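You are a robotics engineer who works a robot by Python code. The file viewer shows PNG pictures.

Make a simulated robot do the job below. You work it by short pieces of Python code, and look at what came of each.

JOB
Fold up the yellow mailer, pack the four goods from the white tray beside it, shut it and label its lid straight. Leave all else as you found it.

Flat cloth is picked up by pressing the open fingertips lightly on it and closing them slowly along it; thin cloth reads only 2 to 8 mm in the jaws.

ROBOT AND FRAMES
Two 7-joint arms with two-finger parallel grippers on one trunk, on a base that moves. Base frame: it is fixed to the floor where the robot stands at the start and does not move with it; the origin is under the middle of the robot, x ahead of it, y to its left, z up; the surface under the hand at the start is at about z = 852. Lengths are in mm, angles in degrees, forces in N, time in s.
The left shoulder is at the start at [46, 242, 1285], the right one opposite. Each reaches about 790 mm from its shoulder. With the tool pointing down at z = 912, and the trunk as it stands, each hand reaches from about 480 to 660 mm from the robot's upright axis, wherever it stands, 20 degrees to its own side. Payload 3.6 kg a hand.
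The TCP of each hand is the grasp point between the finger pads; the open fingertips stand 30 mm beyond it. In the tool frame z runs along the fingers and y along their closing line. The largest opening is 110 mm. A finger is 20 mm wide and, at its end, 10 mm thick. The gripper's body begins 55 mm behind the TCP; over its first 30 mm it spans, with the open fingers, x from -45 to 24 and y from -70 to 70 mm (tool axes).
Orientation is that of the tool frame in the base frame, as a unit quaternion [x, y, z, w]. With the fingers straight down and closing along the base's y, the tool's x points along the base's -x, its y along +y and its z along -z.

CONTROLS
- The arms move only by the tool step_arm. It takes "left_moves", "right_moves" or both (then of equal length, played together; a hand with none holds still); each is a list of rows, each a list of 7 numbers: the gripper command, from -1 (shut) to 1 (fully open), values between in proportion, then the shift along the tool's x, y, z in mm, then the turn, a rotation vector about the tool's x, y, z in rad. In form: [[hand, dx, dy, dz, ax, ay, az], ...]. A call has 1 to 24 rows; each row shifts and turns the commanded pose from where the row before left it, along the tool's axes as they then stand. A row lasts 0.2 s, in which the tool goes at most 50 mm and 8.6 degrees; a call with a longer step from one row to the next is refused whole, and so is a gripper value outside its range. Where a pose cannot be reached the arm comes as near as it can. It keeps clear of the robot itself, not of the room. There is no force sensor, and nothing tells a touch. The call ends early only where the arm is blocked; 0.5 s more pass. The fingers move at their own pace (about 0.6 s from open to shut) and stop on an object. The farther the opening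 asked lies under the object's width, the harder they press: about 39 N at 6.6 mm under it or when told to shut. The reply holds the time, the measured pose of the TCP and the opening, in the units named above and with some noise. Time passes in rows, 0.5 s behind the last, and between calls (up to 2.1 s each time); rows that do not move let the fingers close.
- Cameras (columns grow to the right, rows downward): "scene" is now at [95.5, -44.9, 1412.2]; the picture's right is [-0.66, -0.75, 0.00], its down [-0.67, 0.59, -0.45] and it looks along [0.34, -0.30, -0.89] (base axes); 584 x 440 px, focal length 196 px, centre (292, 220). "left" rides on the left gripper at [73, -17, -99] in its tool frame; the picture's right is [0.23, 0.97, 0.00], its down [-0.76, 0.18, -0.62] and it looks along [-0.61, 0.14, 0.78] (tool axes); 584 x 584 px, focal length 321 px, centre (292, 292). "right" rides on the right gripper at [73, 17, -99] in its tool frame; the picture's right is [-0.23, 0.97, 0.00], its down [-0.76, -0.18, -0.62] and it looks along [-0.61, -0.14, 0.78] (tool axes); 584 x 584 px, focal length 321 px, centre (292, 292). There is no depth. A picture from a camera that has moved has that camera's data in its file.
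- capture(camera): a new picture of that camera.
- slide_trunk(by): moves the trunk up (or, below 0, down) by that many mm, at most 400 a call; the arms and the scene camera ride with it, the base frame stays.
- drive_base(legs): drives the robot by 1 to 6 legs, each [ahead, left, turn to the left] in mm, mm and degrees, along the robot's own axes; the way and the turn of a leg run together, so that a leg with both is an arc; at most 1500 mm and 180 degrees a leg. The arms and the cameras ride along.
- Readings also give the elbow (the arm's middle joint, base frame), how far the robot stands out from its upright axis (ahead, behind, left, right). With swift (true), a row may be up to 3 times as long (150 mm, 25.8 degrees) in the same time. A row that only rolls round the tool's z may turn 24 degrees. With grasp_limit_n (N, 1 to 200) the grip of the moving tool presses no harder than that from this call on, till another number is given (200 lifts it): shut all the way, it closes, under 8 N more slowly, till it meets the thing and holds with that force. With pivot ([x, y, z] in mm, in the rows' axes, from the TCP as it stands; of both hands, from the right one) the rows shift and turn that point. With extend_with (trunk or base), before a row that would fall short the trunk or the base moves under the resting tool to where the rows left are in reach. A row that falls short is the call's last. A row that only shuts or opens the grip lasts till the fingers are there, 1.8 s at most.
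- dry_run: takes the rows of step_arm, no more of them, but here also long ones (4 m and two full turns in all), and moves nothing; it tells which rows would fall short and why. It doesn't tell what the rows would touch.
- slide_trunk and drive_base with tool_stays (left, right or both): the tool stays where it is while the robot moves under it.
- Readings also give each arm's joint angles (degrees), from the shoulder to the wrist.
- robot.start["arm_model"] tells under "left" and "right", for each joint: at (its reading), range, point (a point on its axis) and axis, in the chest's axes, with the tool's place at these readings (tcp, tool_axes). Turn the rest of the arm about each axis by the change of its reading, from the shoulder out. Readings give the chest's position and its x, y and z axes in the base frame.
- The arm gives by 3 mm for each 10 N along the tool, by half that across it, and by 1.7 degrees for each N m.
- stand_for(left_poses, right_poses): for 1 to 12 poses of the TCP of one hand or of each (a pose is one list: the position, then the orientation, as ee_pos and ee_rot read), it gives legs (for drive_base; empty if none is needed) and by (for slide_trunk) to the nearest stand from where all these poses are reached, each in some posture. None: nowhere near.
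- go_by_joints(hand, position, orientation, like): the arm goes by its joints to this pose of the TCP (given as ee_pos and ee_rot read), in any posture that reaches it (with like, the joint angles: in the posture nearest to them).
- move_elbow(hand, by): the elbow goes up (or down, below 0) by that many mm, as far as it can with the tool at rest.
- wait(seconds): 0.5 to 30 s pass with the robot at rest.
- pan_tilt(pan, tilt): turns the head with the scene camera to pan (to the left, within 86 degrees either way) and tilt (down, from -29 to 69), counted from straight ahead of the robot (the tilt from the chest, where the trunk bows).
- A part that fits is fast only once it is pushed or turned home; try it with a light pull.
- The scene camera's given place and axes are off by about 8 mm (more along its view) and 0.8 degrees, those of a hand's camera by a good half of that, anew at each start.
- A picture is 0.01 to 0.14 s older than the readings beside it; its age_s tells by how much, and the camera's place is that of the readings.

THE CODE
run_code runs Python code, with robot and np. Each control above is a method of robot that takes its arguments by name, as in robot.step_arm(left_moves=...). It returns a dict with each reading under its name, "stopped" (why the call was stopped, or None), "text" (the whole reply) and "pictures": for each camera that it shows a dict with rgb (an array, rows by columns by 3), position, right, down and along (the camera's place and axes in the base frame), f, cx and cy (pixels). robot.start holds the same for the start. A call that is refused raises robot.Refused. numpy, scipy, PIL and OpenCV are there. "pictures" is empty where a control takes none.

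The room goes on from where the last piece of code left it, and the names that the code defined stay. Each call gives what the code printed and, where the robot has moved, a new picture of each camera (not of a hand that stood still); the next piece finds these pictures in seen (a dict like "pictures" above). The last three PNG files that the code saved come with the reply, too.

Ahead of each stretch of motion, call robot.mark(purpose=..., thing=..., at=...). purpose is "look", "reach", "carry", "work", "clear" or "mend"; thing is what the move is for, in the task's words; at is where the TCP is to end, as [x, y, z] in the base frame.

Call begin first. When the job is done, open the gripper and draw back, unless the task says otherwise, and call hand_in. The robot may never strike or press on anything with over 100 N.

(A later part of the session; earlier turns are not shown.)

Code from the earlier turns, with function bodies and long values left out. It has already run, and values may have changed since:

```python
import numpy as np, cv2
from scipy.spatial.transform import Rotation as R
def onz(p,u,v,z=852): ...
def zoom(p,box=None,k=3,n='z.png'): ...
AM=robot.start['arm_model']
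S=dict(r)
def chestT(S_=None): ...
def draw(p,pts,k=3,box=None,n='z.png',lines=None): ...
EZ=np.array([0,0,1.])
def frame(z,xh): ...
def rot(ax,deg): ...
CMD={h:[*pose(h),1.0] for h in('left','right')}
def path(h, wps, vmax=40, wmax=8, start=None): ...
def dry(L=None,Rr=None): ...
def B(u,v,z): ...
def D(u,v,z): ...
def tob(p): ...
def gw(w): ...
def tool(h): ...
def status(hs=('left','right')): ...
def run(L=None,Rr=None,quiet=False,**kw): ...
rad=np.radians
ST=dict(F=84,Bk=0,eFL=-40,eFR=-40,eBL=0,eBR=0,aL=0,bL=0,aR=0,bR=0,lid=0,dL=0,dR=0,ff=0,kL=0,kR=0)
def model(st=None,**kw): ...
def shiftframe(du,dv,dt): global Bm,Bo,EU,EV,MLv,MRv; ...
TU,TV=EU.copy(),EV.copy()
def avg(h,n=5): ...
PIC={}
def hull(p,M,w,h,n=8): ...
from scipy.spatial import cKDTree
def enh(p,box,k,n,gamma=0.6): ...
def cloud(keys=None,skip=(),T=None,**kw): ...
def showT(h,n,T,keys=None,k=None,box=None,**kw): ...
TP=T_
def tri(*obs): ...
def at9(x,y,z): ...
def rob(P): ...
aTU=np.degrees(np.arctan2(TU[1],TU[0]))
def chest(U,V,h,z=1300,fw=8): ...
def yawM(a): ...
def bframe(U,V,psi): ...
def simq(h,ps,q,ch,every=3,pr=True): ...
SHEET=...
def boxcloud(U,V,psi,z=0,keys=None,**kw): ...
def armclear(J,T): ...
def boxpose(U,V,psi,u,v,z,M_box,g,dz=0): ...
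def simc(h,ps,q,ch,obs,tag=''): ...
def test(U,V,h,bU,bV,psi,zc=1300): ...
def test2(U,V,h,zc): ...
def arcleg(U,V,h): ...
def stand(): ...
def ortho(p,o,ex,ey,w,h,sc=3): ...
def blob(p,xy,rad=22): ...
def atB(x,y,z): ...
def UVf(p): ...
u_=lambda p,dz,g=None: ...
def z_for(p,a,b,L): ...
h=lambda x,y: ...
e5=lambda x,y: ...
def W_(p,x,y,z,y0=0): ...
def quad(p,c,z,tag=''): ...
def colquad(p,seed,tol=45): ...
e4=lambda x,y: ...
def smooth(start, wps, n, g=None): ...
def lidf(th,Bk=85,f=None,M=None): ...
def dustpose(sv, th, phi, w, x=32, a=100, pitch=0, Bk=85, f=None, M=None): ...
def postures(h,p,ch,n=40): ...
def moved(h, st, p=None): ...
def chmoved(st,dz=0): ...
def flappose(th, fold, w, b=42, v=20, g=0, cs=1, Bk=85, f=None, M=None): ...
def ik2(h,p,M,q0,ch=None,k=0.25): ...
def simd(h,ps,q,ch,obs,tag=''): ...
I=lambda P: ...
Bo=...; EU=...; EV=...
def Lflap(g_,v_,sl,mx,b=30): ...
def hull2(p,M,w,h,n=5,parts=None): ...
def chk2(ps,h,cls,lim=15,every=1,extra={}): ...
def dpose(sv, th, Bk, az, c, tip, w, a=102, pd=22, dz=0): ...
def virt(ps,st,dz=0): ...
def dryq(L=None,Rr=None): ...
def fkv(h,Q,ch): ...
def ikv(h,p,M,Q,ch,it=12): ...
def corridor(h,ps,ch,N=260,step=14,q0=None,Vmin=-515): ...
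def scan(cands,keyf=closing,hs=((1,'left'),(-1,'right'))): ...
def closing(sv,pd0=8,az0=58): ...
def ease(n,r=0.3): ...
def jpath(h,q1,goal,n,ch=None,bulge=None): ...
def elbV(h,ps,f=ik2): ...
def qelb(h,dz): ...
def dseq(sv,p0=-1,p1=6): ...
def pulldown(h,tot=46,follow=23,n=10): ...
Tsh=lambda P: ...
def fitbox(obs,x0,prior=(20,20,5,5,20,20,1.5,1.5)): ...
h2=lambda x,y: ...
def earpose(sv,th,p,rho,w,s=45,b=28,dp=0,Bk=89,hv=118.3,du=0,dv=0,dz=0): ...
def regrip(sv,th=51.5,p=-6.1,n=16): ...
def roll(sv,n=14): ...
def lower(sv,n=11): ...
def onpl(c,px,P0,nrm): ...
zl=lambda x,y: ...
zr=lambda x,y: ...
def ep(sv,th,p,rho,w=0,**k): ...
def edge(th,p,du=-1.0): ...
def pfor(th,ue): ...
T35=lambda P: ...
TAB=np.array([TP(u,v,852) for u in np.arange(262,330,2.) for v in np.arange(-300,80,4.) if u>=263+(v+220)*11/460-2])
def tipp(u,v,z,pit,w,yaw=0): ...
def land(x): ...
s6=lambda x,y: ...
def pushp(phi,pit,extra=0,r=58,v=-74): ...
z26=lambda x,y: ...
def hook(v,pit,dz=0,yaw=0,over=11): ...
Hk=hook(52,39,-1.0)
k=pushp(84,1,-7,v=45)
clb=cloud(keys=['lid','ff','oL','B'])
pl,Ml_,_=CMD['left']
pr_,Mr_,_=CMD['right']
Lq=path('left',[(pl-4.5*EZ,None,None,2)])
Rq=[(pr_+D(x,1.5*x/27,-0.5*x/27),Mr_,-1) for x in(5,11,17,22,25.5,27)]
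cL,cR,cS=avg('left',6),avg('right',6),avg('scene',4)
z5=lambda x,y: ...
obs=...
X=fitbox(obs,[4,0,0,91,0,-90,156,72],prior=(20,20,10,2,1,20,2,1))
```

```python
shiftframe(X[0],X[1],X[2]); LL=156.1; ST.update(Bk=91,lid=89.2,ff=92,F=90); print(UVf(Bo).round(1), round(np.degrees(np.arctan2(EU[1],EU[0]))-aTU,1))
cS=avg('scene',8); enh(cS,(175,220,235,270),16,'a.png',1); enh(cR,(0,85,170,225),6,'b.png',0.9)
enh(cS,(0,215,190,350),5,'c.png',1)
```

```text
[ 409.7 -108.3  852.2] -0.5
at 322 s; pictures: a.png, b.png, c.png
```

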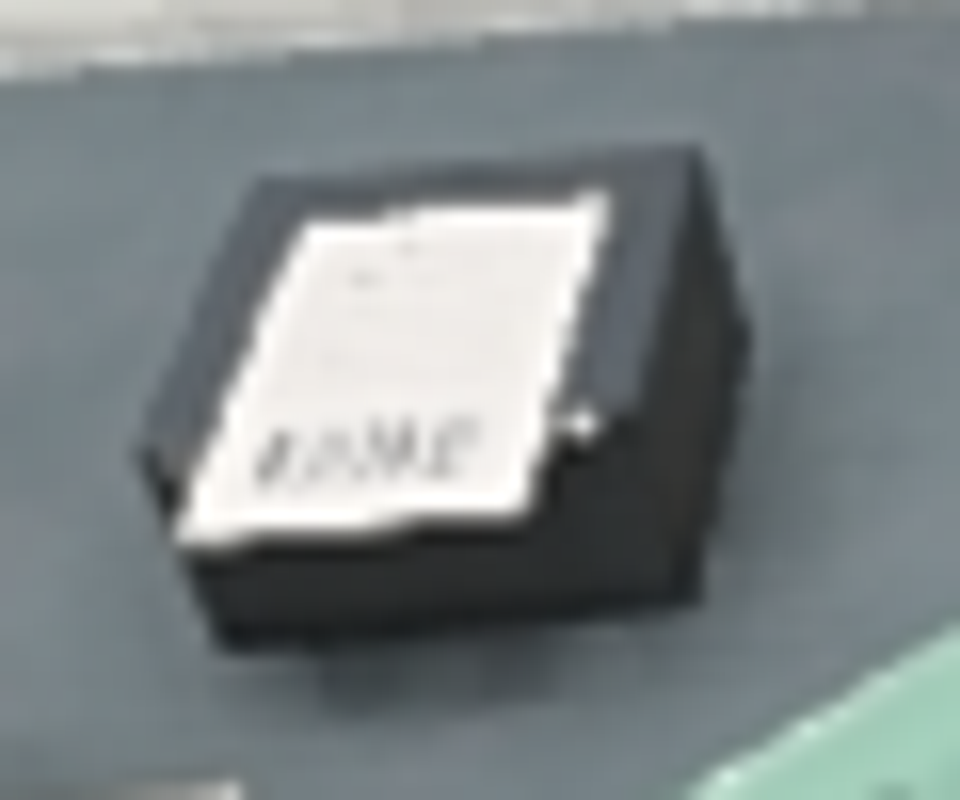

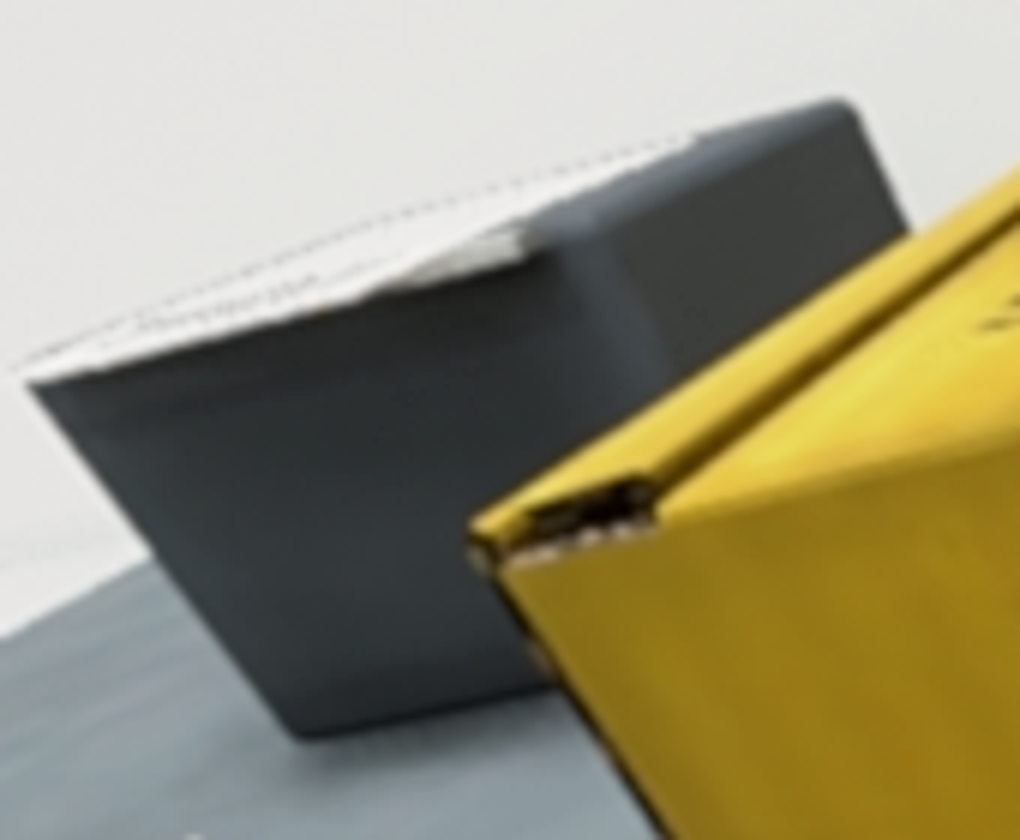

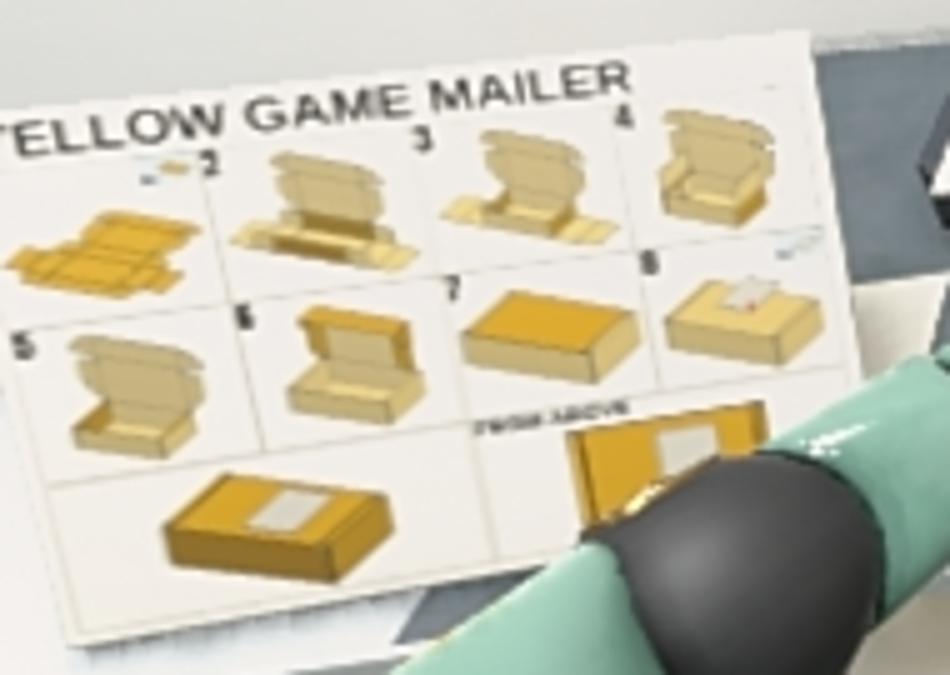

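```python
s16=lambda x,y:(175+x/16,220+y/16)
for nm,a,b in(('nl',(172,547),(12,372)),('fr',(610,192),(697,140))):
    P,res=tri((cS,*s16(*a)),(cR,b[0]/6,85+b[1]/6)); print(nm,UVf(P).round(1),res)
for nm,a in(('nl',(172,547)),('nr',(526,518)),('fr',(610,192)),('fl',(305,222))): print(nm,UVf(onz(cS,*s16(*a),927)).round(1))
print('disp bottom',UVf(onz(cS,*s16(222,652),852)).round(),UVf(onz(cS,*s16(702,602),852)).round(),UVf(onz(cR,300/6,85+742/6,852)).round())
def flat(P,yaw,pit,w):
    # hand with its fingers above and below; P = middle of the fingertips; camera to the right
    f=yawM(yaw)@np.array(TU); z=f*np.cos(rad(pit))-EZ*np.sin(rad(pit)); M=frame(z,np.cross(f,EZ))
    return (np.array(P)-30*z,M,gw(w))
def labkeys(sv):
    return [flat(TP(470,160,935),8,3,30),flat(TP(538,172,926),8,3,30),flat(TP(480,170,950),8,5,0),flat(TP(380,20,985),10,9,0),flat(B(-46,-30,90),12,9,0),flat(B(-100,-30,100),12,9,14)]
for st,dz in(((-202,-46,-5.9),-100),((-202,-46,-5.9),-160),((-140,-30,-6),0),((-100,-20,-6),0),((-100,-20,-6),-80)):
    ks=labkeys(1); print(st,dz,dryq([u_(CMD['left'],40)]+virt(ks,st,dz),None)[:150])
scan((((-202,-46,-5.9),-100),((-140,-30,-6),0),((-100,-20,-6),0)),labkeys,((1,'left'),))
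```

```text
nl [527.  220.4 926. ] [6.4 6.4]
fr [635.9 141.4 928.1] [1.4 1.4]
nl [519.4 223.1 927. ]
nr [514.7 143.4 927. ]
fr [638.5 140.7 927. ]
fl [639.5 218.1 927. ]
disp bottom [560. 242. 852.] [556. 123. 852.] [569. 248. 852.]
(-202, -46, -5.9) -100 every row is in reach
(-202, -46, -5.9) -160 every row is in reach
(-140, -30, -6) 0 left hand would fall short: row 6, 7 (row 6: the arm would meet the other arm; short by 92.0 mm and 1.0 degrees; the last pose is in reach with the tr
(-100, -20, -6) 0 left hand would fall short: row 6, 7 (row 6: the arm would meet the other arm; short by 92.0 mm and 1.0 degrees; no clear posture reaches the last pos
(-100, -20, -6) -80 left hand would fall short: row 6, 7 (row 6: the arm would meet the other arm; short by 14.0 mm and 0.0 degrees; the last pose is in reach with the tr
(-202, -46, -5.9) -100 left 40  None
   margin 16 cost 793 start [  62   41  -92   92   -6  -83 -135] r28 [  58   12  -85   96   16 -123 -137] end [  53   -6  -87   84   17 -135 -130] elb z [1061. 1014.  994.] min|q6| 69.0
   margin 16 cost 1034 start [ 60  41 -89  92 125  82  -4] r28 [ 64  12 -92  96 115 126 -38] end [ 59  -6 -93  84 101 140 -48] elb z [1054. 1039. 1016.] min|q6| 66.0
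   margin 16 cost 1074 start [  77   38 -113   92    4  -90 -120] r28 [  67   12  -96   96   30 -128 -124] end [  68   -7 -103   84   49 -147 -105] elb z [1108. 1054. 1055.] min|q6| 74.0
(-140, -30, -6) 0 left 40  None
   margin 7 cost 1045 start [  61   34 -111   86   -3  -99 -112] r28 [  56    6 -103   88   24 -133 -112] end [  58  -16 -116   70   50 -147  -91] elb z [1136. 1096. 1112.] min|q6| 84.0
   margin 7 cost 1169 start [  63   33 -115   86  117  101    9] r28 [  63    4 -112   88  113  138  -26] end [  58  -16 -117   70  113  147  -29] elb z [1143. 1124. 1115.] min|q6| 84.0
(-100, -20, -6) 0 left 40 fail at 38
at 322 s; pictures: scene
```

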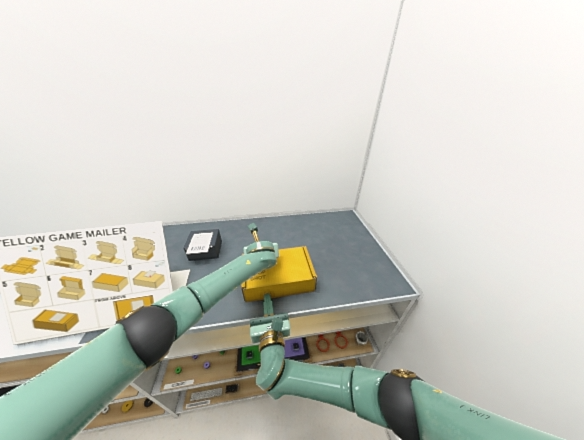

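```python
DISP=np.array([TP(u,v,z) for u in np.arange(556,686,6.) for v in np.arange(120,246,6.) for z in np.arange(852,927,6.) if u<560 or v<124 or v>238 or z>921])
LAB=np.array([TP(u,v,927) for u in np.arange(517,640,4.) for v in np.arange(143,224,4.)])
clb=cloud(keys=['lid','ff','oL','oR','B']); BOXC=np.concatenate(list(clb.values()))
pl,Ml_,_=CMD['left']; pr_,Mr_,_=CMD['right']
preL=flat(TP(488,170,927+70),7,2,36)
Mi=lambda A,B_,t:R.from_rotvec(t*R.from_matrix(B_@A.T).as_rotvec()).as_matrix()@A
Lq=[(pl,Ml_,-1)]+smooth((pl,Ml_,-1),[(pl+D(0,3,32),Ml_,-1),(pl+D(-20,70,75),Mi(Ml_,preL[1],.35),gw(10)),(TP(445,115,1008),Mi(Ml_,preL[1],.8),gw(30)),preL],19)
waitR=tipp(15,-48,175+70,55,0,25)
Rq=smooth((pr_,Mr_,-1),[(pr_+D(-34,-4,4),Mr_,-1),(B(-150,-20,110),Mi(Mr_,waitR[1],.3),-1),(B(-75,-62,225),Mi(Mr_,waitR[1],.75),-1),waitR],20)
chk2(Lq,'left',{'box':BOXC,'sheet':SHEET,'disp':DISP,'lab':LAB},lim=45,every=2); chk2(Rq,'right',{'box':BOXC},lim=45,every=2)
print([round(cKDTree(hull(a[0],a[1],30,'left')).query(hull(b[0],b[1],0,'right'))[0].min()) for a,b in zip(Lq,Rq)])
simd('left',Lq,S['left_joint angles'],None,{'sheet':SHEET}); elbV('right',Rq); ok=dry(Lq,Rq)
```

```text
max step 22 deg 7.8
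max step 33 deg 5.0
0 [64 51 89] w 0 tbl 62 {'f+:box': 0, 'f-:box': 0, 'bar:box': 17}
2 [64 51 97] w 0 tbl 71 {'f+:box': 2, 'f-:box': 2, 'bar:box': 26}
4 [ 63  54 122] w 0 tbl 95 {'f+:box': 21, 'f-:box': 21}
6 [ 57  75 148] w 4 tbl 121 {}
8 [ 46 113 162] w 9 tbl 134 {}
10 [ 36 152 165] w 16 tbl 132 {}
12 [ 31 189 162] w 24 tbl 117 {}
14 [ 34 228 155] w 31 tbl 103 {}
16 [ 41 258 149] w 34 tbl 95 {'bar:sheet': 43}
18 [ 46 273 146] w 36 tbl 91 {'bar:sheet': 24}
19 [ 46 275 146] w 36 tbl 91 {'bar:sheet': 21}
0 [-106   44   25] w 0 tbl 15 {'f+:box': 1, 'f-:box': 1}
2 [-125   42   26] w 0 tbl 16 {'f+:box': 15, 'f-:box': 15}
4 [-150   31   39] w 0 tbl 27 {'f+:box': 40, 'f-:box': 40}
6 [-156   -1   82] w 0 tbl 66 {'f+:box': 45}
8 [-141  -34  135] w 0 tbl 114 {}
10 [-117  -54  180] w 0 tbl 156 {}
12 [-82 -62 219] w 0 tbl 192 {}
14 [-42 -60 248] w 0 tbl 219 {}
16 [-11 -55 266] w 0 tbl 236 {}
18 [  5 -52 274] w 0 tbl 244 {}
19 [  7 -52 275] w 0 tbl 245 {}
[78, 85, 97, 110, 114, 101, 79, 62, 62, 54, 59, 84, 114, 142, 161, 181, 199, 213, 220, 222]
 20 e 0.1 q [  57    0 -101   49  -10  -90 -125] [ 65  37 -63  86  22 -63 -96] dq 5.0 end [  65   37 -101   80  -10  -79 -125] elb [ 116  332 1162] {'sheet': [58, 21]}
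elbow V [-276, -280, -287, -298, -324, -354, -385, -411, -430, -444, -453, -457, -455, -448, -437, -425, -414, -404, -398, -396] 
worst   [-278, -282, -289, -301, -327, -359, -392, -420, -442, -458, -468, -472, -470, -463, -451, -438, -426, -416, -410, -408] [  79.   19.  -68.   78.   83.  -84. -132.]
dry 20 every row is in reach
at 322 s; pictures: scene
```

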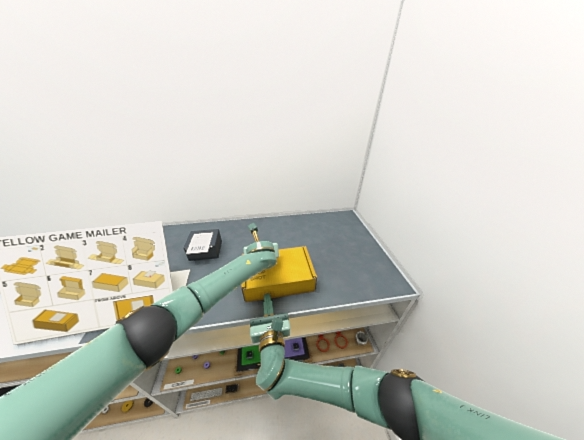

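```python
preL=flat(TP(488,163,927+70),9,2,36)
Lq=[(pl,Ml_,-1)]+smooth((pl,Ml_,-1),[(pl+D(0,3,32),Ml_,-1),(pl+D(-20,70,75),Mi(Ml_,preL[1],.35),gw(10)),(TP(447,110,1008),Mi(Ml_,preL[1],.8),gw(30)),preL],19)
if dry(Lq,Rq):
    robot.mark(purpose="clear",thing="the shut mailer",at=[float(x) for x in Lq[4][0]])
    run(Lq[:5],Rq[:5],quiet=True)
    robot.mark(purpose="reach",thing="the label",at=[float(x) for x in TP(508,168,927)])
    run(Lq[5:],Rq[5:])
    PIC['lab1']=cL=avg('left',6); PIC['lidR']=cR=avg('right',6); cS=avg('scene',4)
    zoom(cL,(0,0,584,440),2,'a.png'); m=model(); draw(cR,[],k=2,box=(0,0,584,440),n='b.png',lines=[m['lid'],m['oL'],m['oR']]); enh(cS,(200,200,370,350),6,'c.png',1)
```

```text
max step 21 deg 7.8
dry 20 every row is in reach
left tcp [ 45.8 267.8 143.2] err [-0.6  0.9 -2.6] rd [-1.6  0.2 -1.2] ang 0.3 w 35.8 elb [ 113.  325. 1149.] q [  61   35  -96   80  -10  -81 -128]
right tcp [  5.6 -49.4 274.5] err [-1.2  2.4 -0.8] rd [-0.5  2.2 -0. ] ang 0.1 w 0.0 elb [ 107. -398. 1231.] q [  79   20  -69   79   82  -83 -131]
at 327 s; pictures: scene, right, left, a.png, b.png, c.png
```

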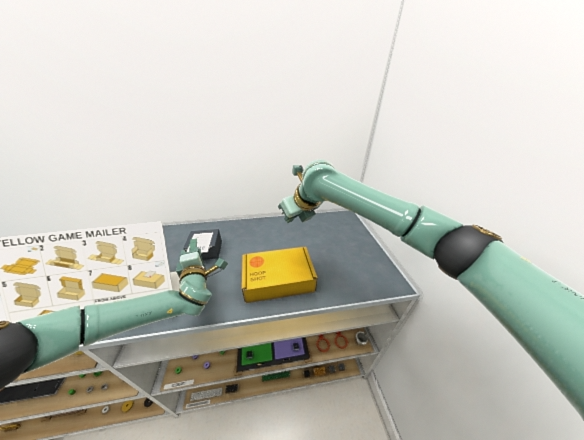

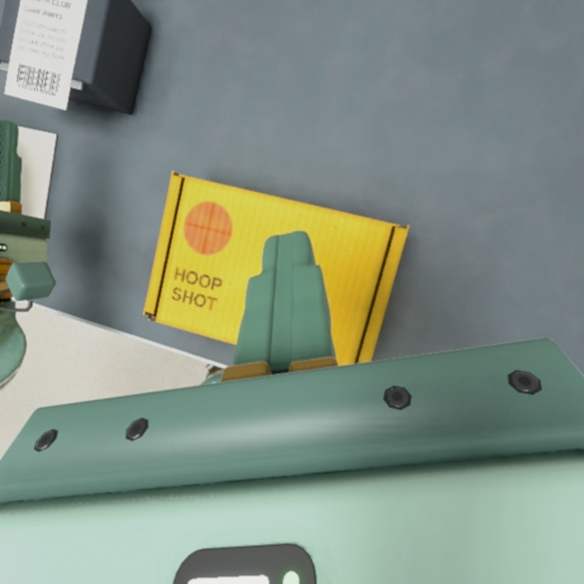

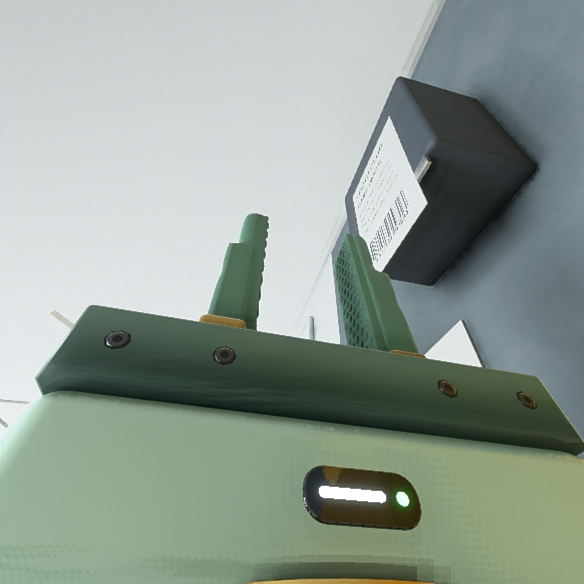

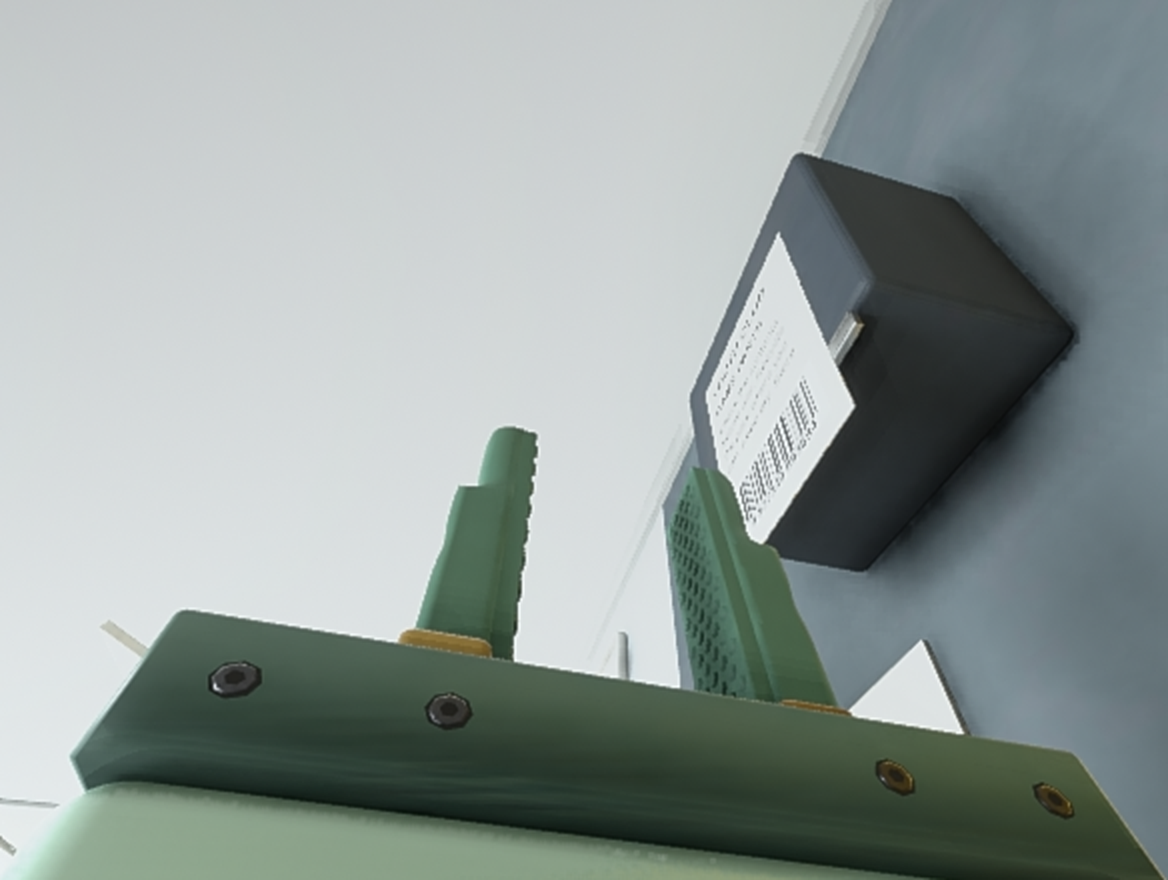

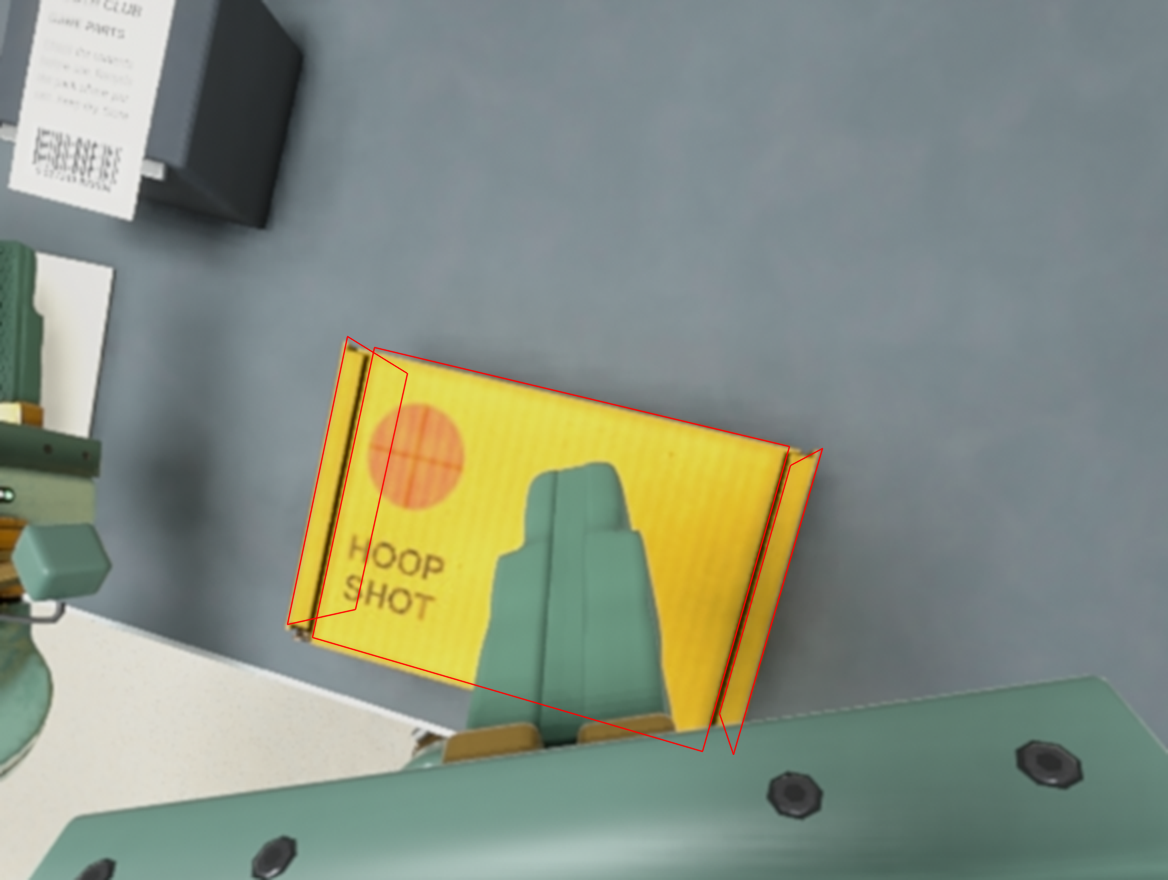

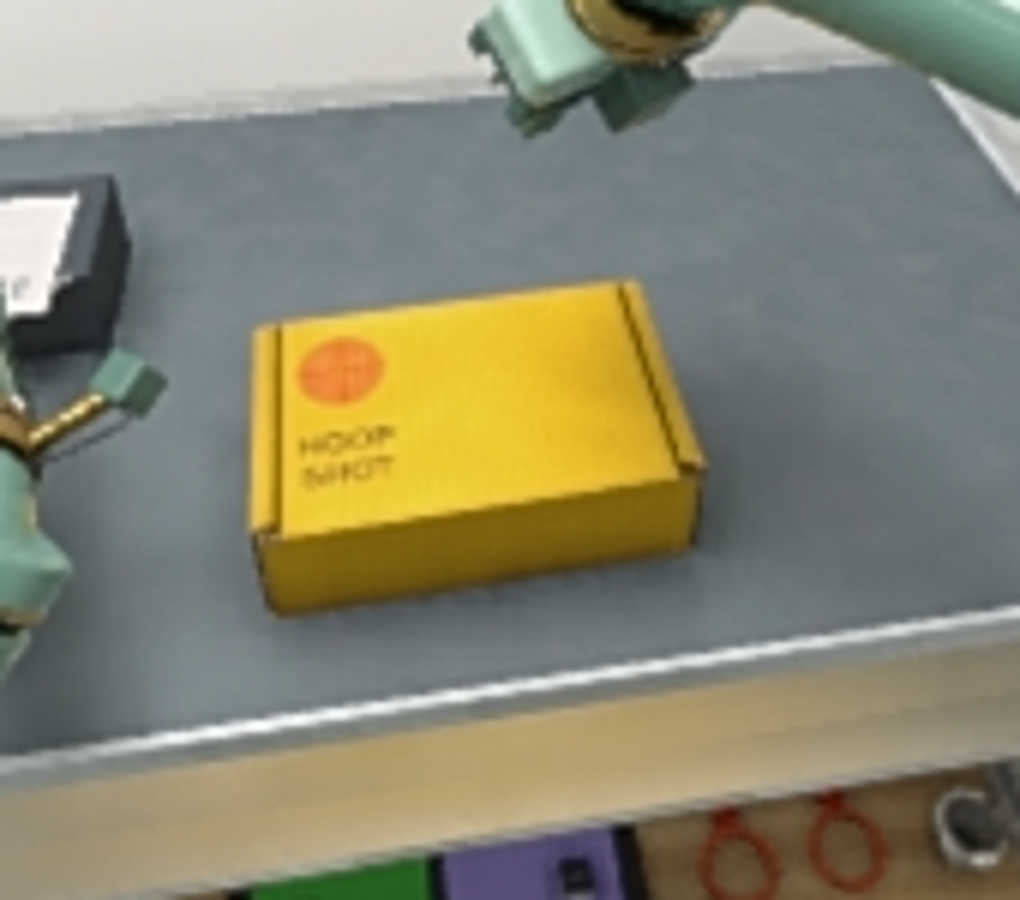

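```python
P,res=tri((cL,428,203.5),(cR,66,109.5)); print('nr',UVf(P).round(1),res); zl_=P[2]
P2,res=tri((cL,390,116.5),(cS,*s16(610,192))); print('fr',UVf(P2).round(1),res)
for nm,c,px in(('nr',cL,(428,203.5)),('fr',cL,(390,116.5)),('fl',cL,(353,195.5)),('nrR',cR,(66,109.5)),('nlR',cR,(4.5,93.5))): print(nm,UVf(onz(c,*px,zl_)).round(1))
print('plate',UVf(onz(cR,57,133.5,855)).round(), UVf(onz(cL,461,320,855)).round(),'disp',UVf(onz(cR,132,114,852)).round(),UVf(onz(cL,536,168,852)).round(),UVf(onz(cL,432,285,852)).round())
obs=[(cR,'owbL',h2(346,341),1),(cR,'owbR',h2(818,452),1),(cR,'owfL',h2(287,626),1),(cS,'owbR',s6(638,280),3),(cS,'owfR',s6(708,464),3),(cS,'freeR',s6(692,550),3),(cS,'freeL',s6(272,613),3),(cS,'owfL',s6(249,531),3),(cS,'owbL',s6(254,327),3)]
X=fitbox(obs,[-2,0,0,91,0,-91,156,72],prior=(20,20,10,1,0.5,10,0.5,0.5))
```

```text
nr [523.8 148.8 924.4] [0.5 0.5]
fr [641.8 143.4 924.5] [1.6 1.6]
nr [524.5 149.5 924.4]
fr [641.8 145.1 924.4]
fl [649.2 222.6 924.4]
nrR [523.7 148.1 924.4]
nlR [526.6 224.8 924.4]
plate [512. 224. 855.] [511. 227. 855.] disp [557. 127. 852.] [558. 128. 852.] [563. 244. 852.]
fit [ -2.    0.2   0.2  91.    0.1 -92.  156.   72. ]
{'owbL0': (-0.8, -0.5), 'owbR1': (2.0, 0.0), 'owfL2': (-1.2, 0.9), 'owbR3': (-0.1, -3.0), 'owfR4': (-2.1, 1.3), 'freeR5': (-2.2, -0.4), 'freeL6': (1.2, 1.1), 'owfL7': (-0.6, 1.3), 'owbL8': (0.7, -3.4)}
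at 327 s; pictures: none, as the robot has not moved
```

```python
import inspect
shiftframe(X[0],X[1],X[2]); X=np.zeros(8)
print(UVf(B(0,0,0)), np.degrees(np.arctan2(EU@np.array(TV),EU@np.array(TU))))
pl=avg('left',5); pr=avg('right',5); psn=avg('scene',5)
zoom(pl,None,1.7,'/tmp/a.png'); zoom(pr,None,1.7,'/tmp/b.png'); zoom(psn,None,2,'/tmp/c.png')
status()
for h in ('left','right'): print(h,UVf(tool(h)[0]))
```

```text
[ 407.72066715 -108.08492175  852.2       ] -0.3226916258289231
left tcp [ 48.6 267.5 143.2] err [-0.6  0.9 -2.6] rd [-1.6  0.2 -1.2] ang 0.3 w 35.8 elb [ 113.  325. 1149.] q [  61   35  -96   80  -10  -81 -128]
right tcp [  7.4 -49.6 274.5] err [-1.2  2.4 -0.8] rd [-0.5  2.2 -0. ] ang 0.1 w 0.0 elb [ 107. -398. 1231.] q [  79   20  -69   79   82  -83 -131]
left [457.81667929 159.17368397 995.44638051]
right [ 414.87346926 -157.74102291 1126.73134309]
at 327 s; pictures: a.png, b.png, c.png
```

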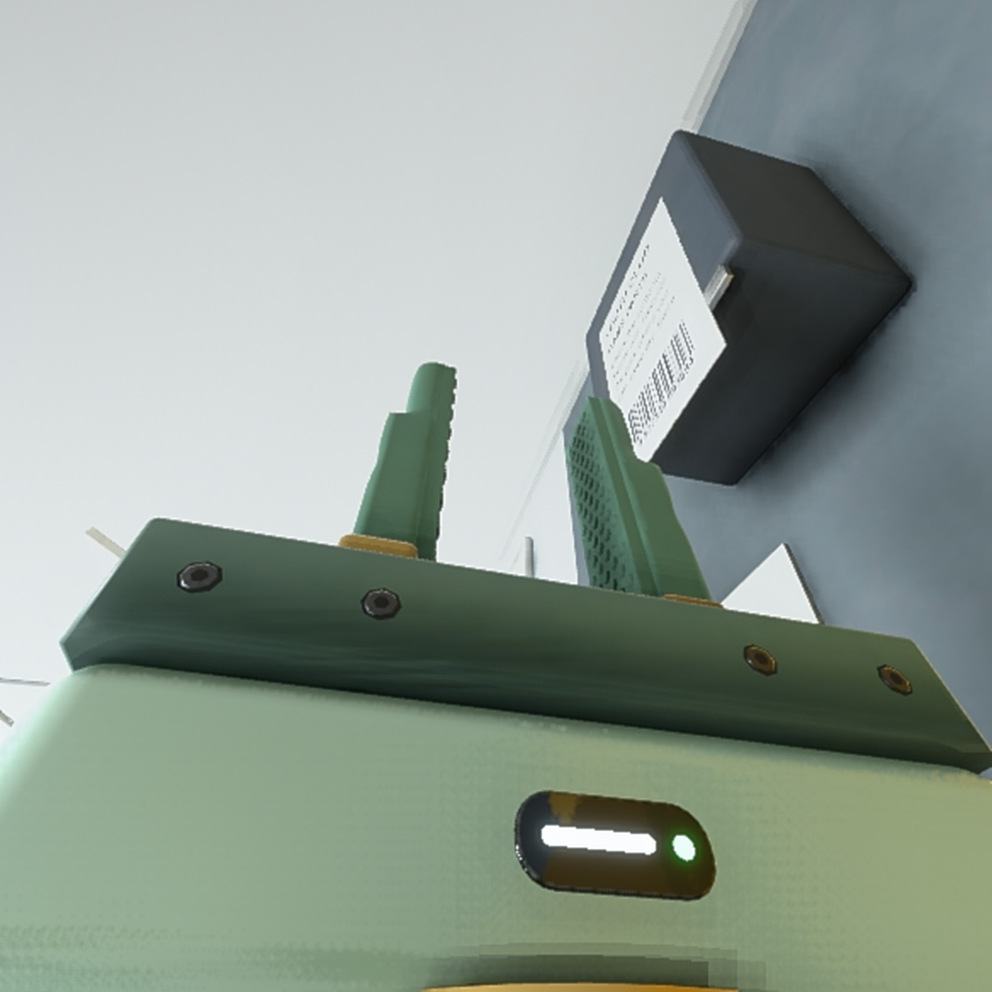

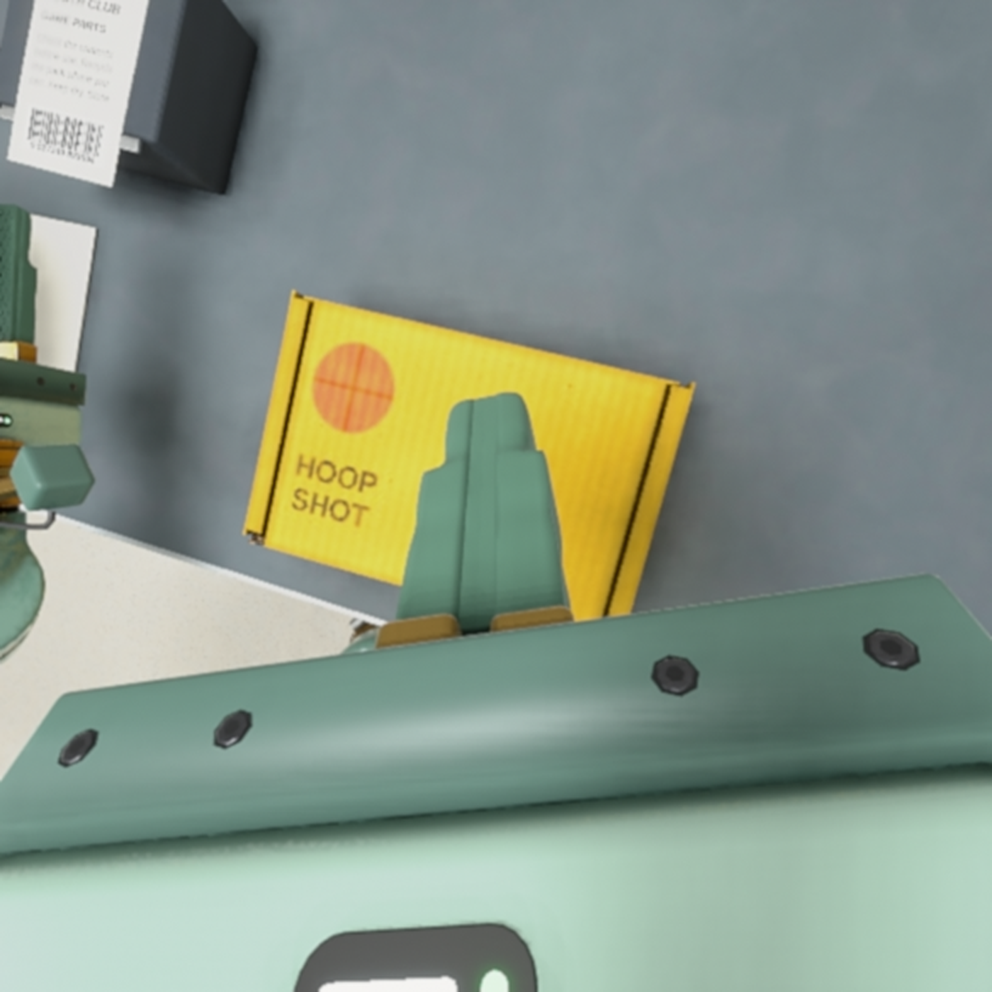

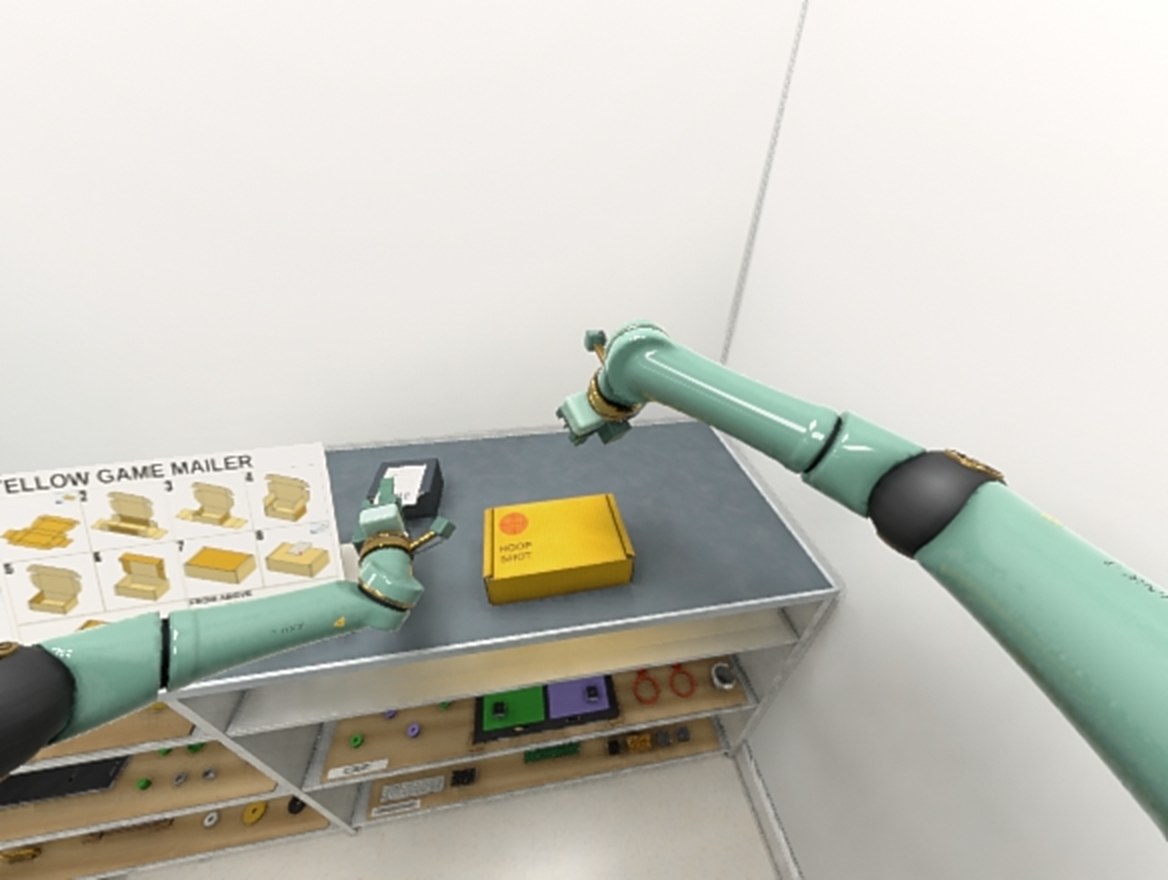

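```python
print(AM['left']['range'])
LC=np.array([TP(524,148.7,924.4),TP(527.5,225,924.4),TP(646,220.5,924.4),TP(642,144,924.4)])
G=flat(TP(536,168,924.4),9,2,36)
Lh=(LC-G[0])@G[1]   # label corners in hand frame
print(Lh.round(1))
def labframe(C):
    c=C.mean(0); a=(C[2]+C[3]-C[0]-C[1]); a/=np.linalg.norm(a); b=(C[1]+C[2]-C[0]-C[3]); b-=a*(a@b); b/=np.linalg.norm(b)
    return c,np.c_[a,b,np.cross(a,b)]
c0,A0=labframe(LC)
cH=G[1].T@(c0-G[0]); AH=G[1].T@A0
def place(far_u,v,zfar,pit,yaw=0,w=0,cH_=None,AH_=None,half=59):
    cH_=cH if cH_ is None else cH_; AH_=AH if AH_ is None else AH_
    a=rot(EZ,yaw)@D(np.cos(rad(pit)),0,-np.sin(rad(pit))); b=rot(EZ,yaw)@EV; A=np.c_[a,b,np.cross(a,b)]
    c=B(far_u,v,zfar)-half*a; M=A@AH_.T
    return (c-M@cH_,M,gw(w))
Pl=place(57,-20,75,9)
print(tob(Pl[0]),UVf(Pl[0]))
st=(S['robot x, y, heading'])
def up(ps,dz): return [(p+np.array([0,0,dz]),M,g) for p,M,g in ps]
seq=[flat(TP(488,163,925),9,2,36),G,flat(TP(480,160,945),9,2,0),place(40,120,125,5),place(57,-20,100,9),Pl,(Pl[0]-50*Pl[1][:,2],Pl[1],gw(20))]
for dz in (70,100,130):
    print(dz,dryq(L=up(seq,dz)))
chk2([Pl],'left',{'box':BOXC},lim=40)
```

```text
[[-66.0, 170.0], [-23.0, 147.0], [-147.0, 147.0], [2.0, 144.0], [-164.0, 164.0], [-164.0, 164.0], [-172.0, 172.0]]
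[[ 17.2   0.5  15.1]
 [-57.6  -0.   30.5]
 [-34.6  -4.1 146.8]
 [ 40.3  -3.5 130.9]]
[-77.75705966 -44.27503224  97.40345717] [ 329.71548366 -151.92132391  949.60345717]
70 every row is in reach
100 every row is in reach
130 every row is in reach
0 [-78 -44  97] w 0 tbl 51 {'f+:box': 3, 'f-:box': 17}
at 327 s; pictures: scene
```

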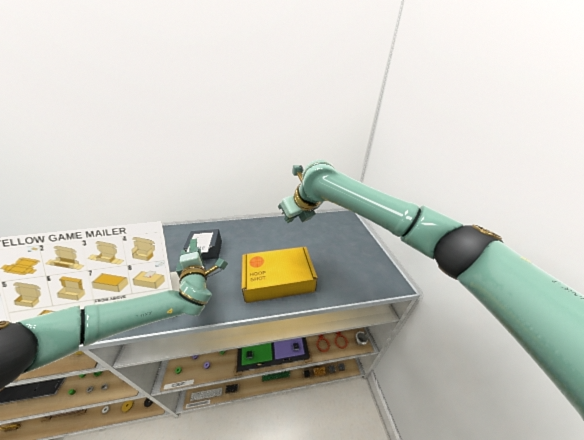

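```python
for dz in (0,40):
    print(dz,dryq(L=up(seq,dz)))
ch0=(np.array(S['chest position']),np.array(S['chest axes']))
```

```text
0 every row is in reach
40 every row is in reach
at 327 s; pictures: scene
```

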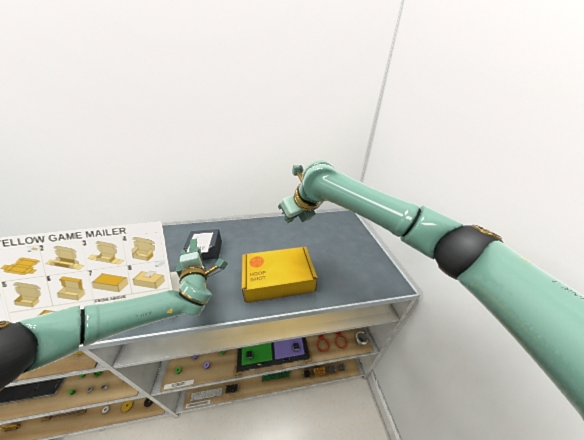

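```python
c_,C_=chestT()
full=path('left',seq,start=flat(TP(488,163,997),9,2,36))
for dz in (0,70,100):
    ch=(c_-np.array([0,0,dz]),C_)
    st0=flat(TP(488,163,997-dz),9,2,36)
    full=path('left',seq,start=st0)
    simd('left',full,S['left_joint angles'],ch,{'sheet':SHEET,'tab':TAB,'disp':DISP},tag=str(dz))
```

```text
0 19 e 0.1 q [  46  -13 -100   43  -22 -117 -133] [  59   32  -87   94    7  -65 -115] dq 16.0 end [  47  -12  -92   63    6 -117 -129] elb [  62   78 1075] {'sheet': [38, 31], 'tab': [48, 41], 'disp': [138, 19]}
70 18 e 0.0 q [  53   -9  -98   64  -12 -130 -135] [  65   37  -86  105   19  -71 -126] dq 11.0 end [  53   -9  -90   77   18 -130 -130] elb [  90   90 1027] {'sheet': [38, 34], 'tab': [48, 41], 'disp': [138, 19]}
100 18 e 0.0 q [  55   -9  -98   71   -9 -134 -135] [  68   39  -85  109   23  -72 -130] dq 10.0 end [  55   -9  -89   81   22 -134 -130] elb [ 100   92 1008] {'sheet': [38, 34], 'tab': [48, 41], 'disp': [138, 19]}
at 327 s; pictures: none, as the robot has not moved
```

```python
Gc=flat(TP(536.5,167.5,926.4),9,2,30)
Lp=smooth(CMD['left'],[flat(TP(492,163,950),9,2,36),flat(TP(510,164.5,928),9,2,34),Gc],9)
chk2(Lp,'left',{'sheet':SHEET,'disp':DISP},lim=45,every=2,extra={})
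if dry(L=Lp):
    robot.mark(purpose='reach',thing='label',at=[float(x) for x in Gc[0]])
    run(L=Lp)
    pl=avg('left',5); pr=avg('right',5)
    draw(pl,[],k=3,box=(180,120,460,400),n='/tmp/a.png',lines=[np.r_[LC,LC[:1]]])
    draw(pr,[],k=4,box=(0,0,200,240),n='/tmp/b.png',lines=[np.r_[LC,LC[:1]]])
    p,M=tool('left'); print(UVf(p+30*M[:,2]), ((LC-p)@M).round(1))
```

```text
max step 17 deg 0.0
0 [ 49 267 143] w 36 tbl 88 {'bar:sheet': 31}
2 [ 49 266 119] w 36 tbl 64 {'bar:sheet': 31}
4 [ 59 267  87] w 35 tbl 33 {'bar:sheet': 34, 'wr:sheet': 43}
6 [ 85 270  74] w 32 tbl 19 {'f+:disp': 31, 'f-:disp': 35, 'bar:sheet': 37, 'wr:sheet': 42}
8 [ 98 271  75] w 30 tbl 20 {'f+:disp': 19, 'f-:disp': 25, 'wr:sheet': 36, 'bar:sheet': 42}
dry 9 every row is in reach
left tcp [ 96.8 272.6  73.1] err [-0.8  1.1 -2.2] rd [-1.2  0.  -1.4] ang 0.3 w 30.9 elb [ 120.  242. 1115.] q [  59   19 -100   44  -22  -65 -115]
[535.65803562 168.81762895 924.22345361] [[ 18.    0.4  15.2]
 [-56.8  -0.3  31.1]
 [-33.1  -4.3 147.2]
 [ 41.7  -3.7 130.8]]
at 329 s; pictures: scene, left, a.png, b.png
```

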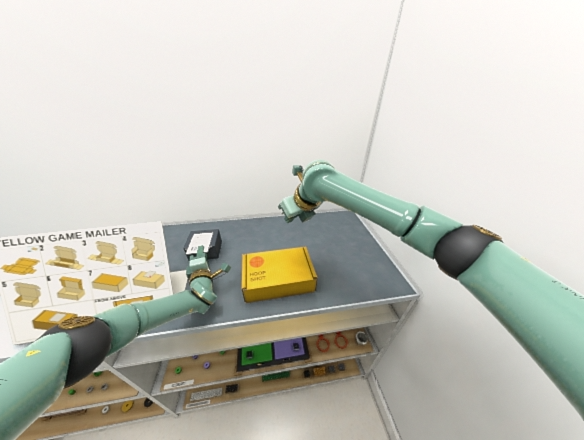

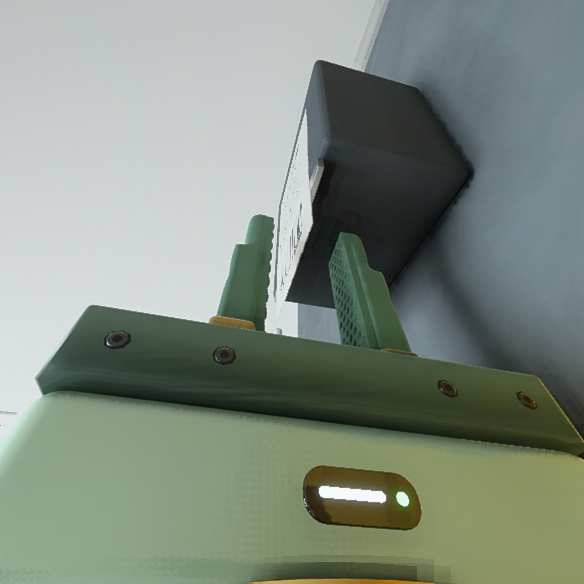

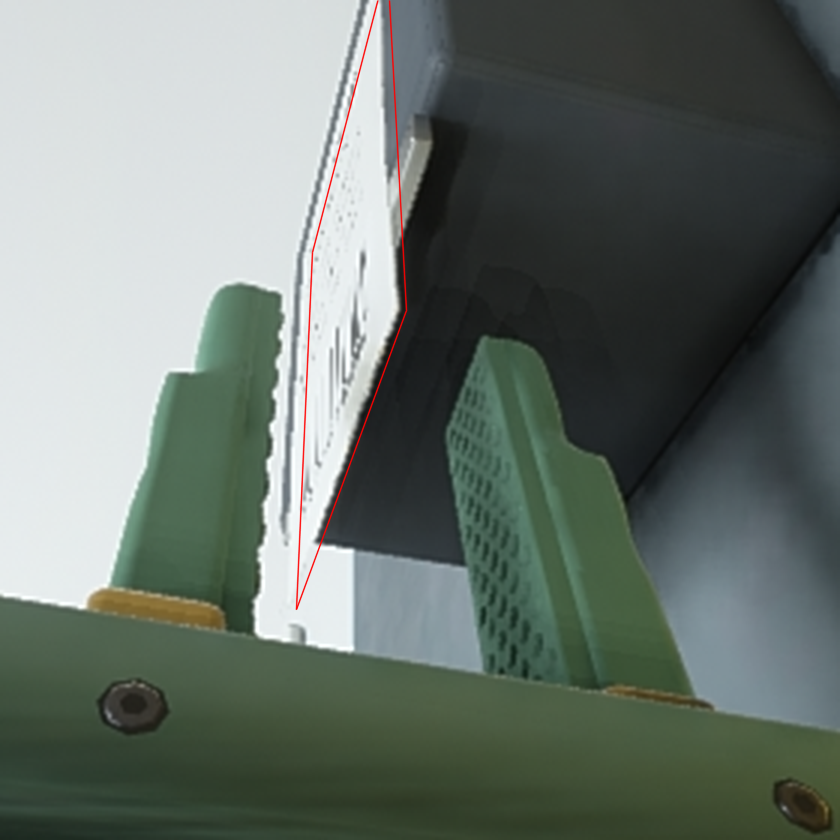

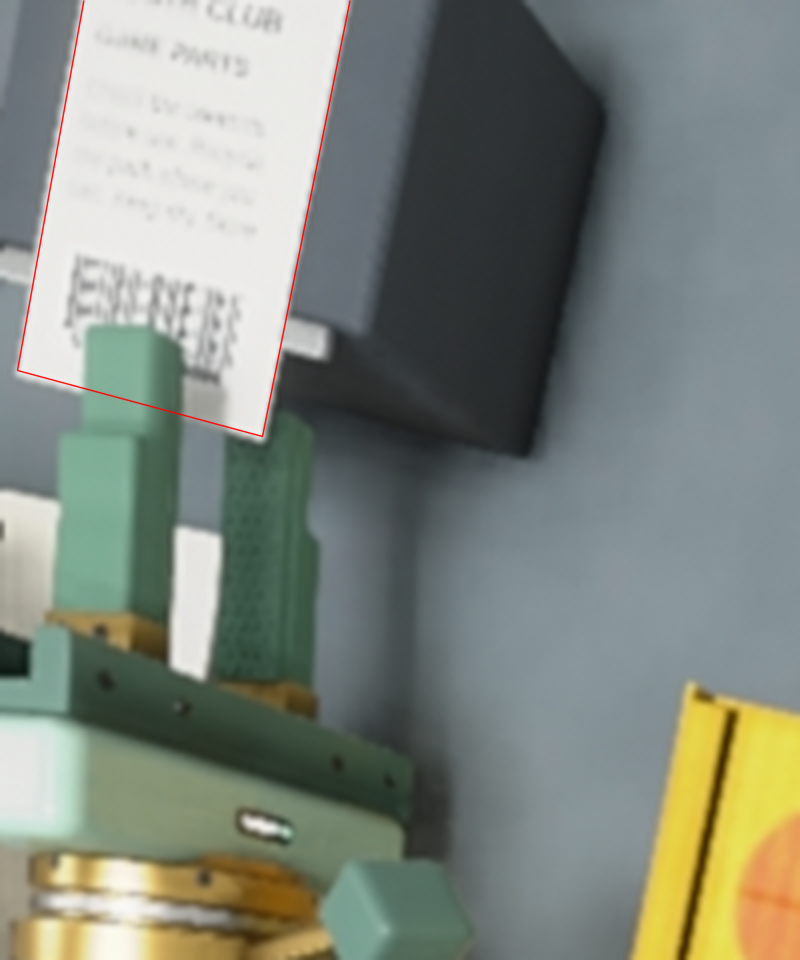

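```python
g0=flat(TP(536.5,167.5,926.9),9,2,0)
run(L=[g0,g0])
pl=avg('left',3); pr=avg('right',3)
draw(pl,[],k=3,box=(180,50,460,350),n='/tmp/a.png',lines=[np.r_[LC,LC[:1]]])
draw(pr,[],k=4,box=(0,0,200,240),n='/tmp/b.png',lines=[np.r_[LC,LC[:1]]])
p,M=tool('left'); Lh=(LC-p)@M; print(Lh.round(1))
```

```text
left tcp [ 96.3 271.6  75.5] err [-1.4  0.2 -0.3] rd [0.1 1.1 0.6] ang 0.6 w 0.0 elb [ 124.  243. 1117.] q [  59   19 -100   44  -22  -66 -115]
[[ 17.1   2.9  16. ]
 [-57.6   2.3  31.8]
 [-33.9  -0.8 148. ]
 [ 40.9  -0.2 131.6]]
at 330 s; pictures: scene, left, a.png, b.png
```

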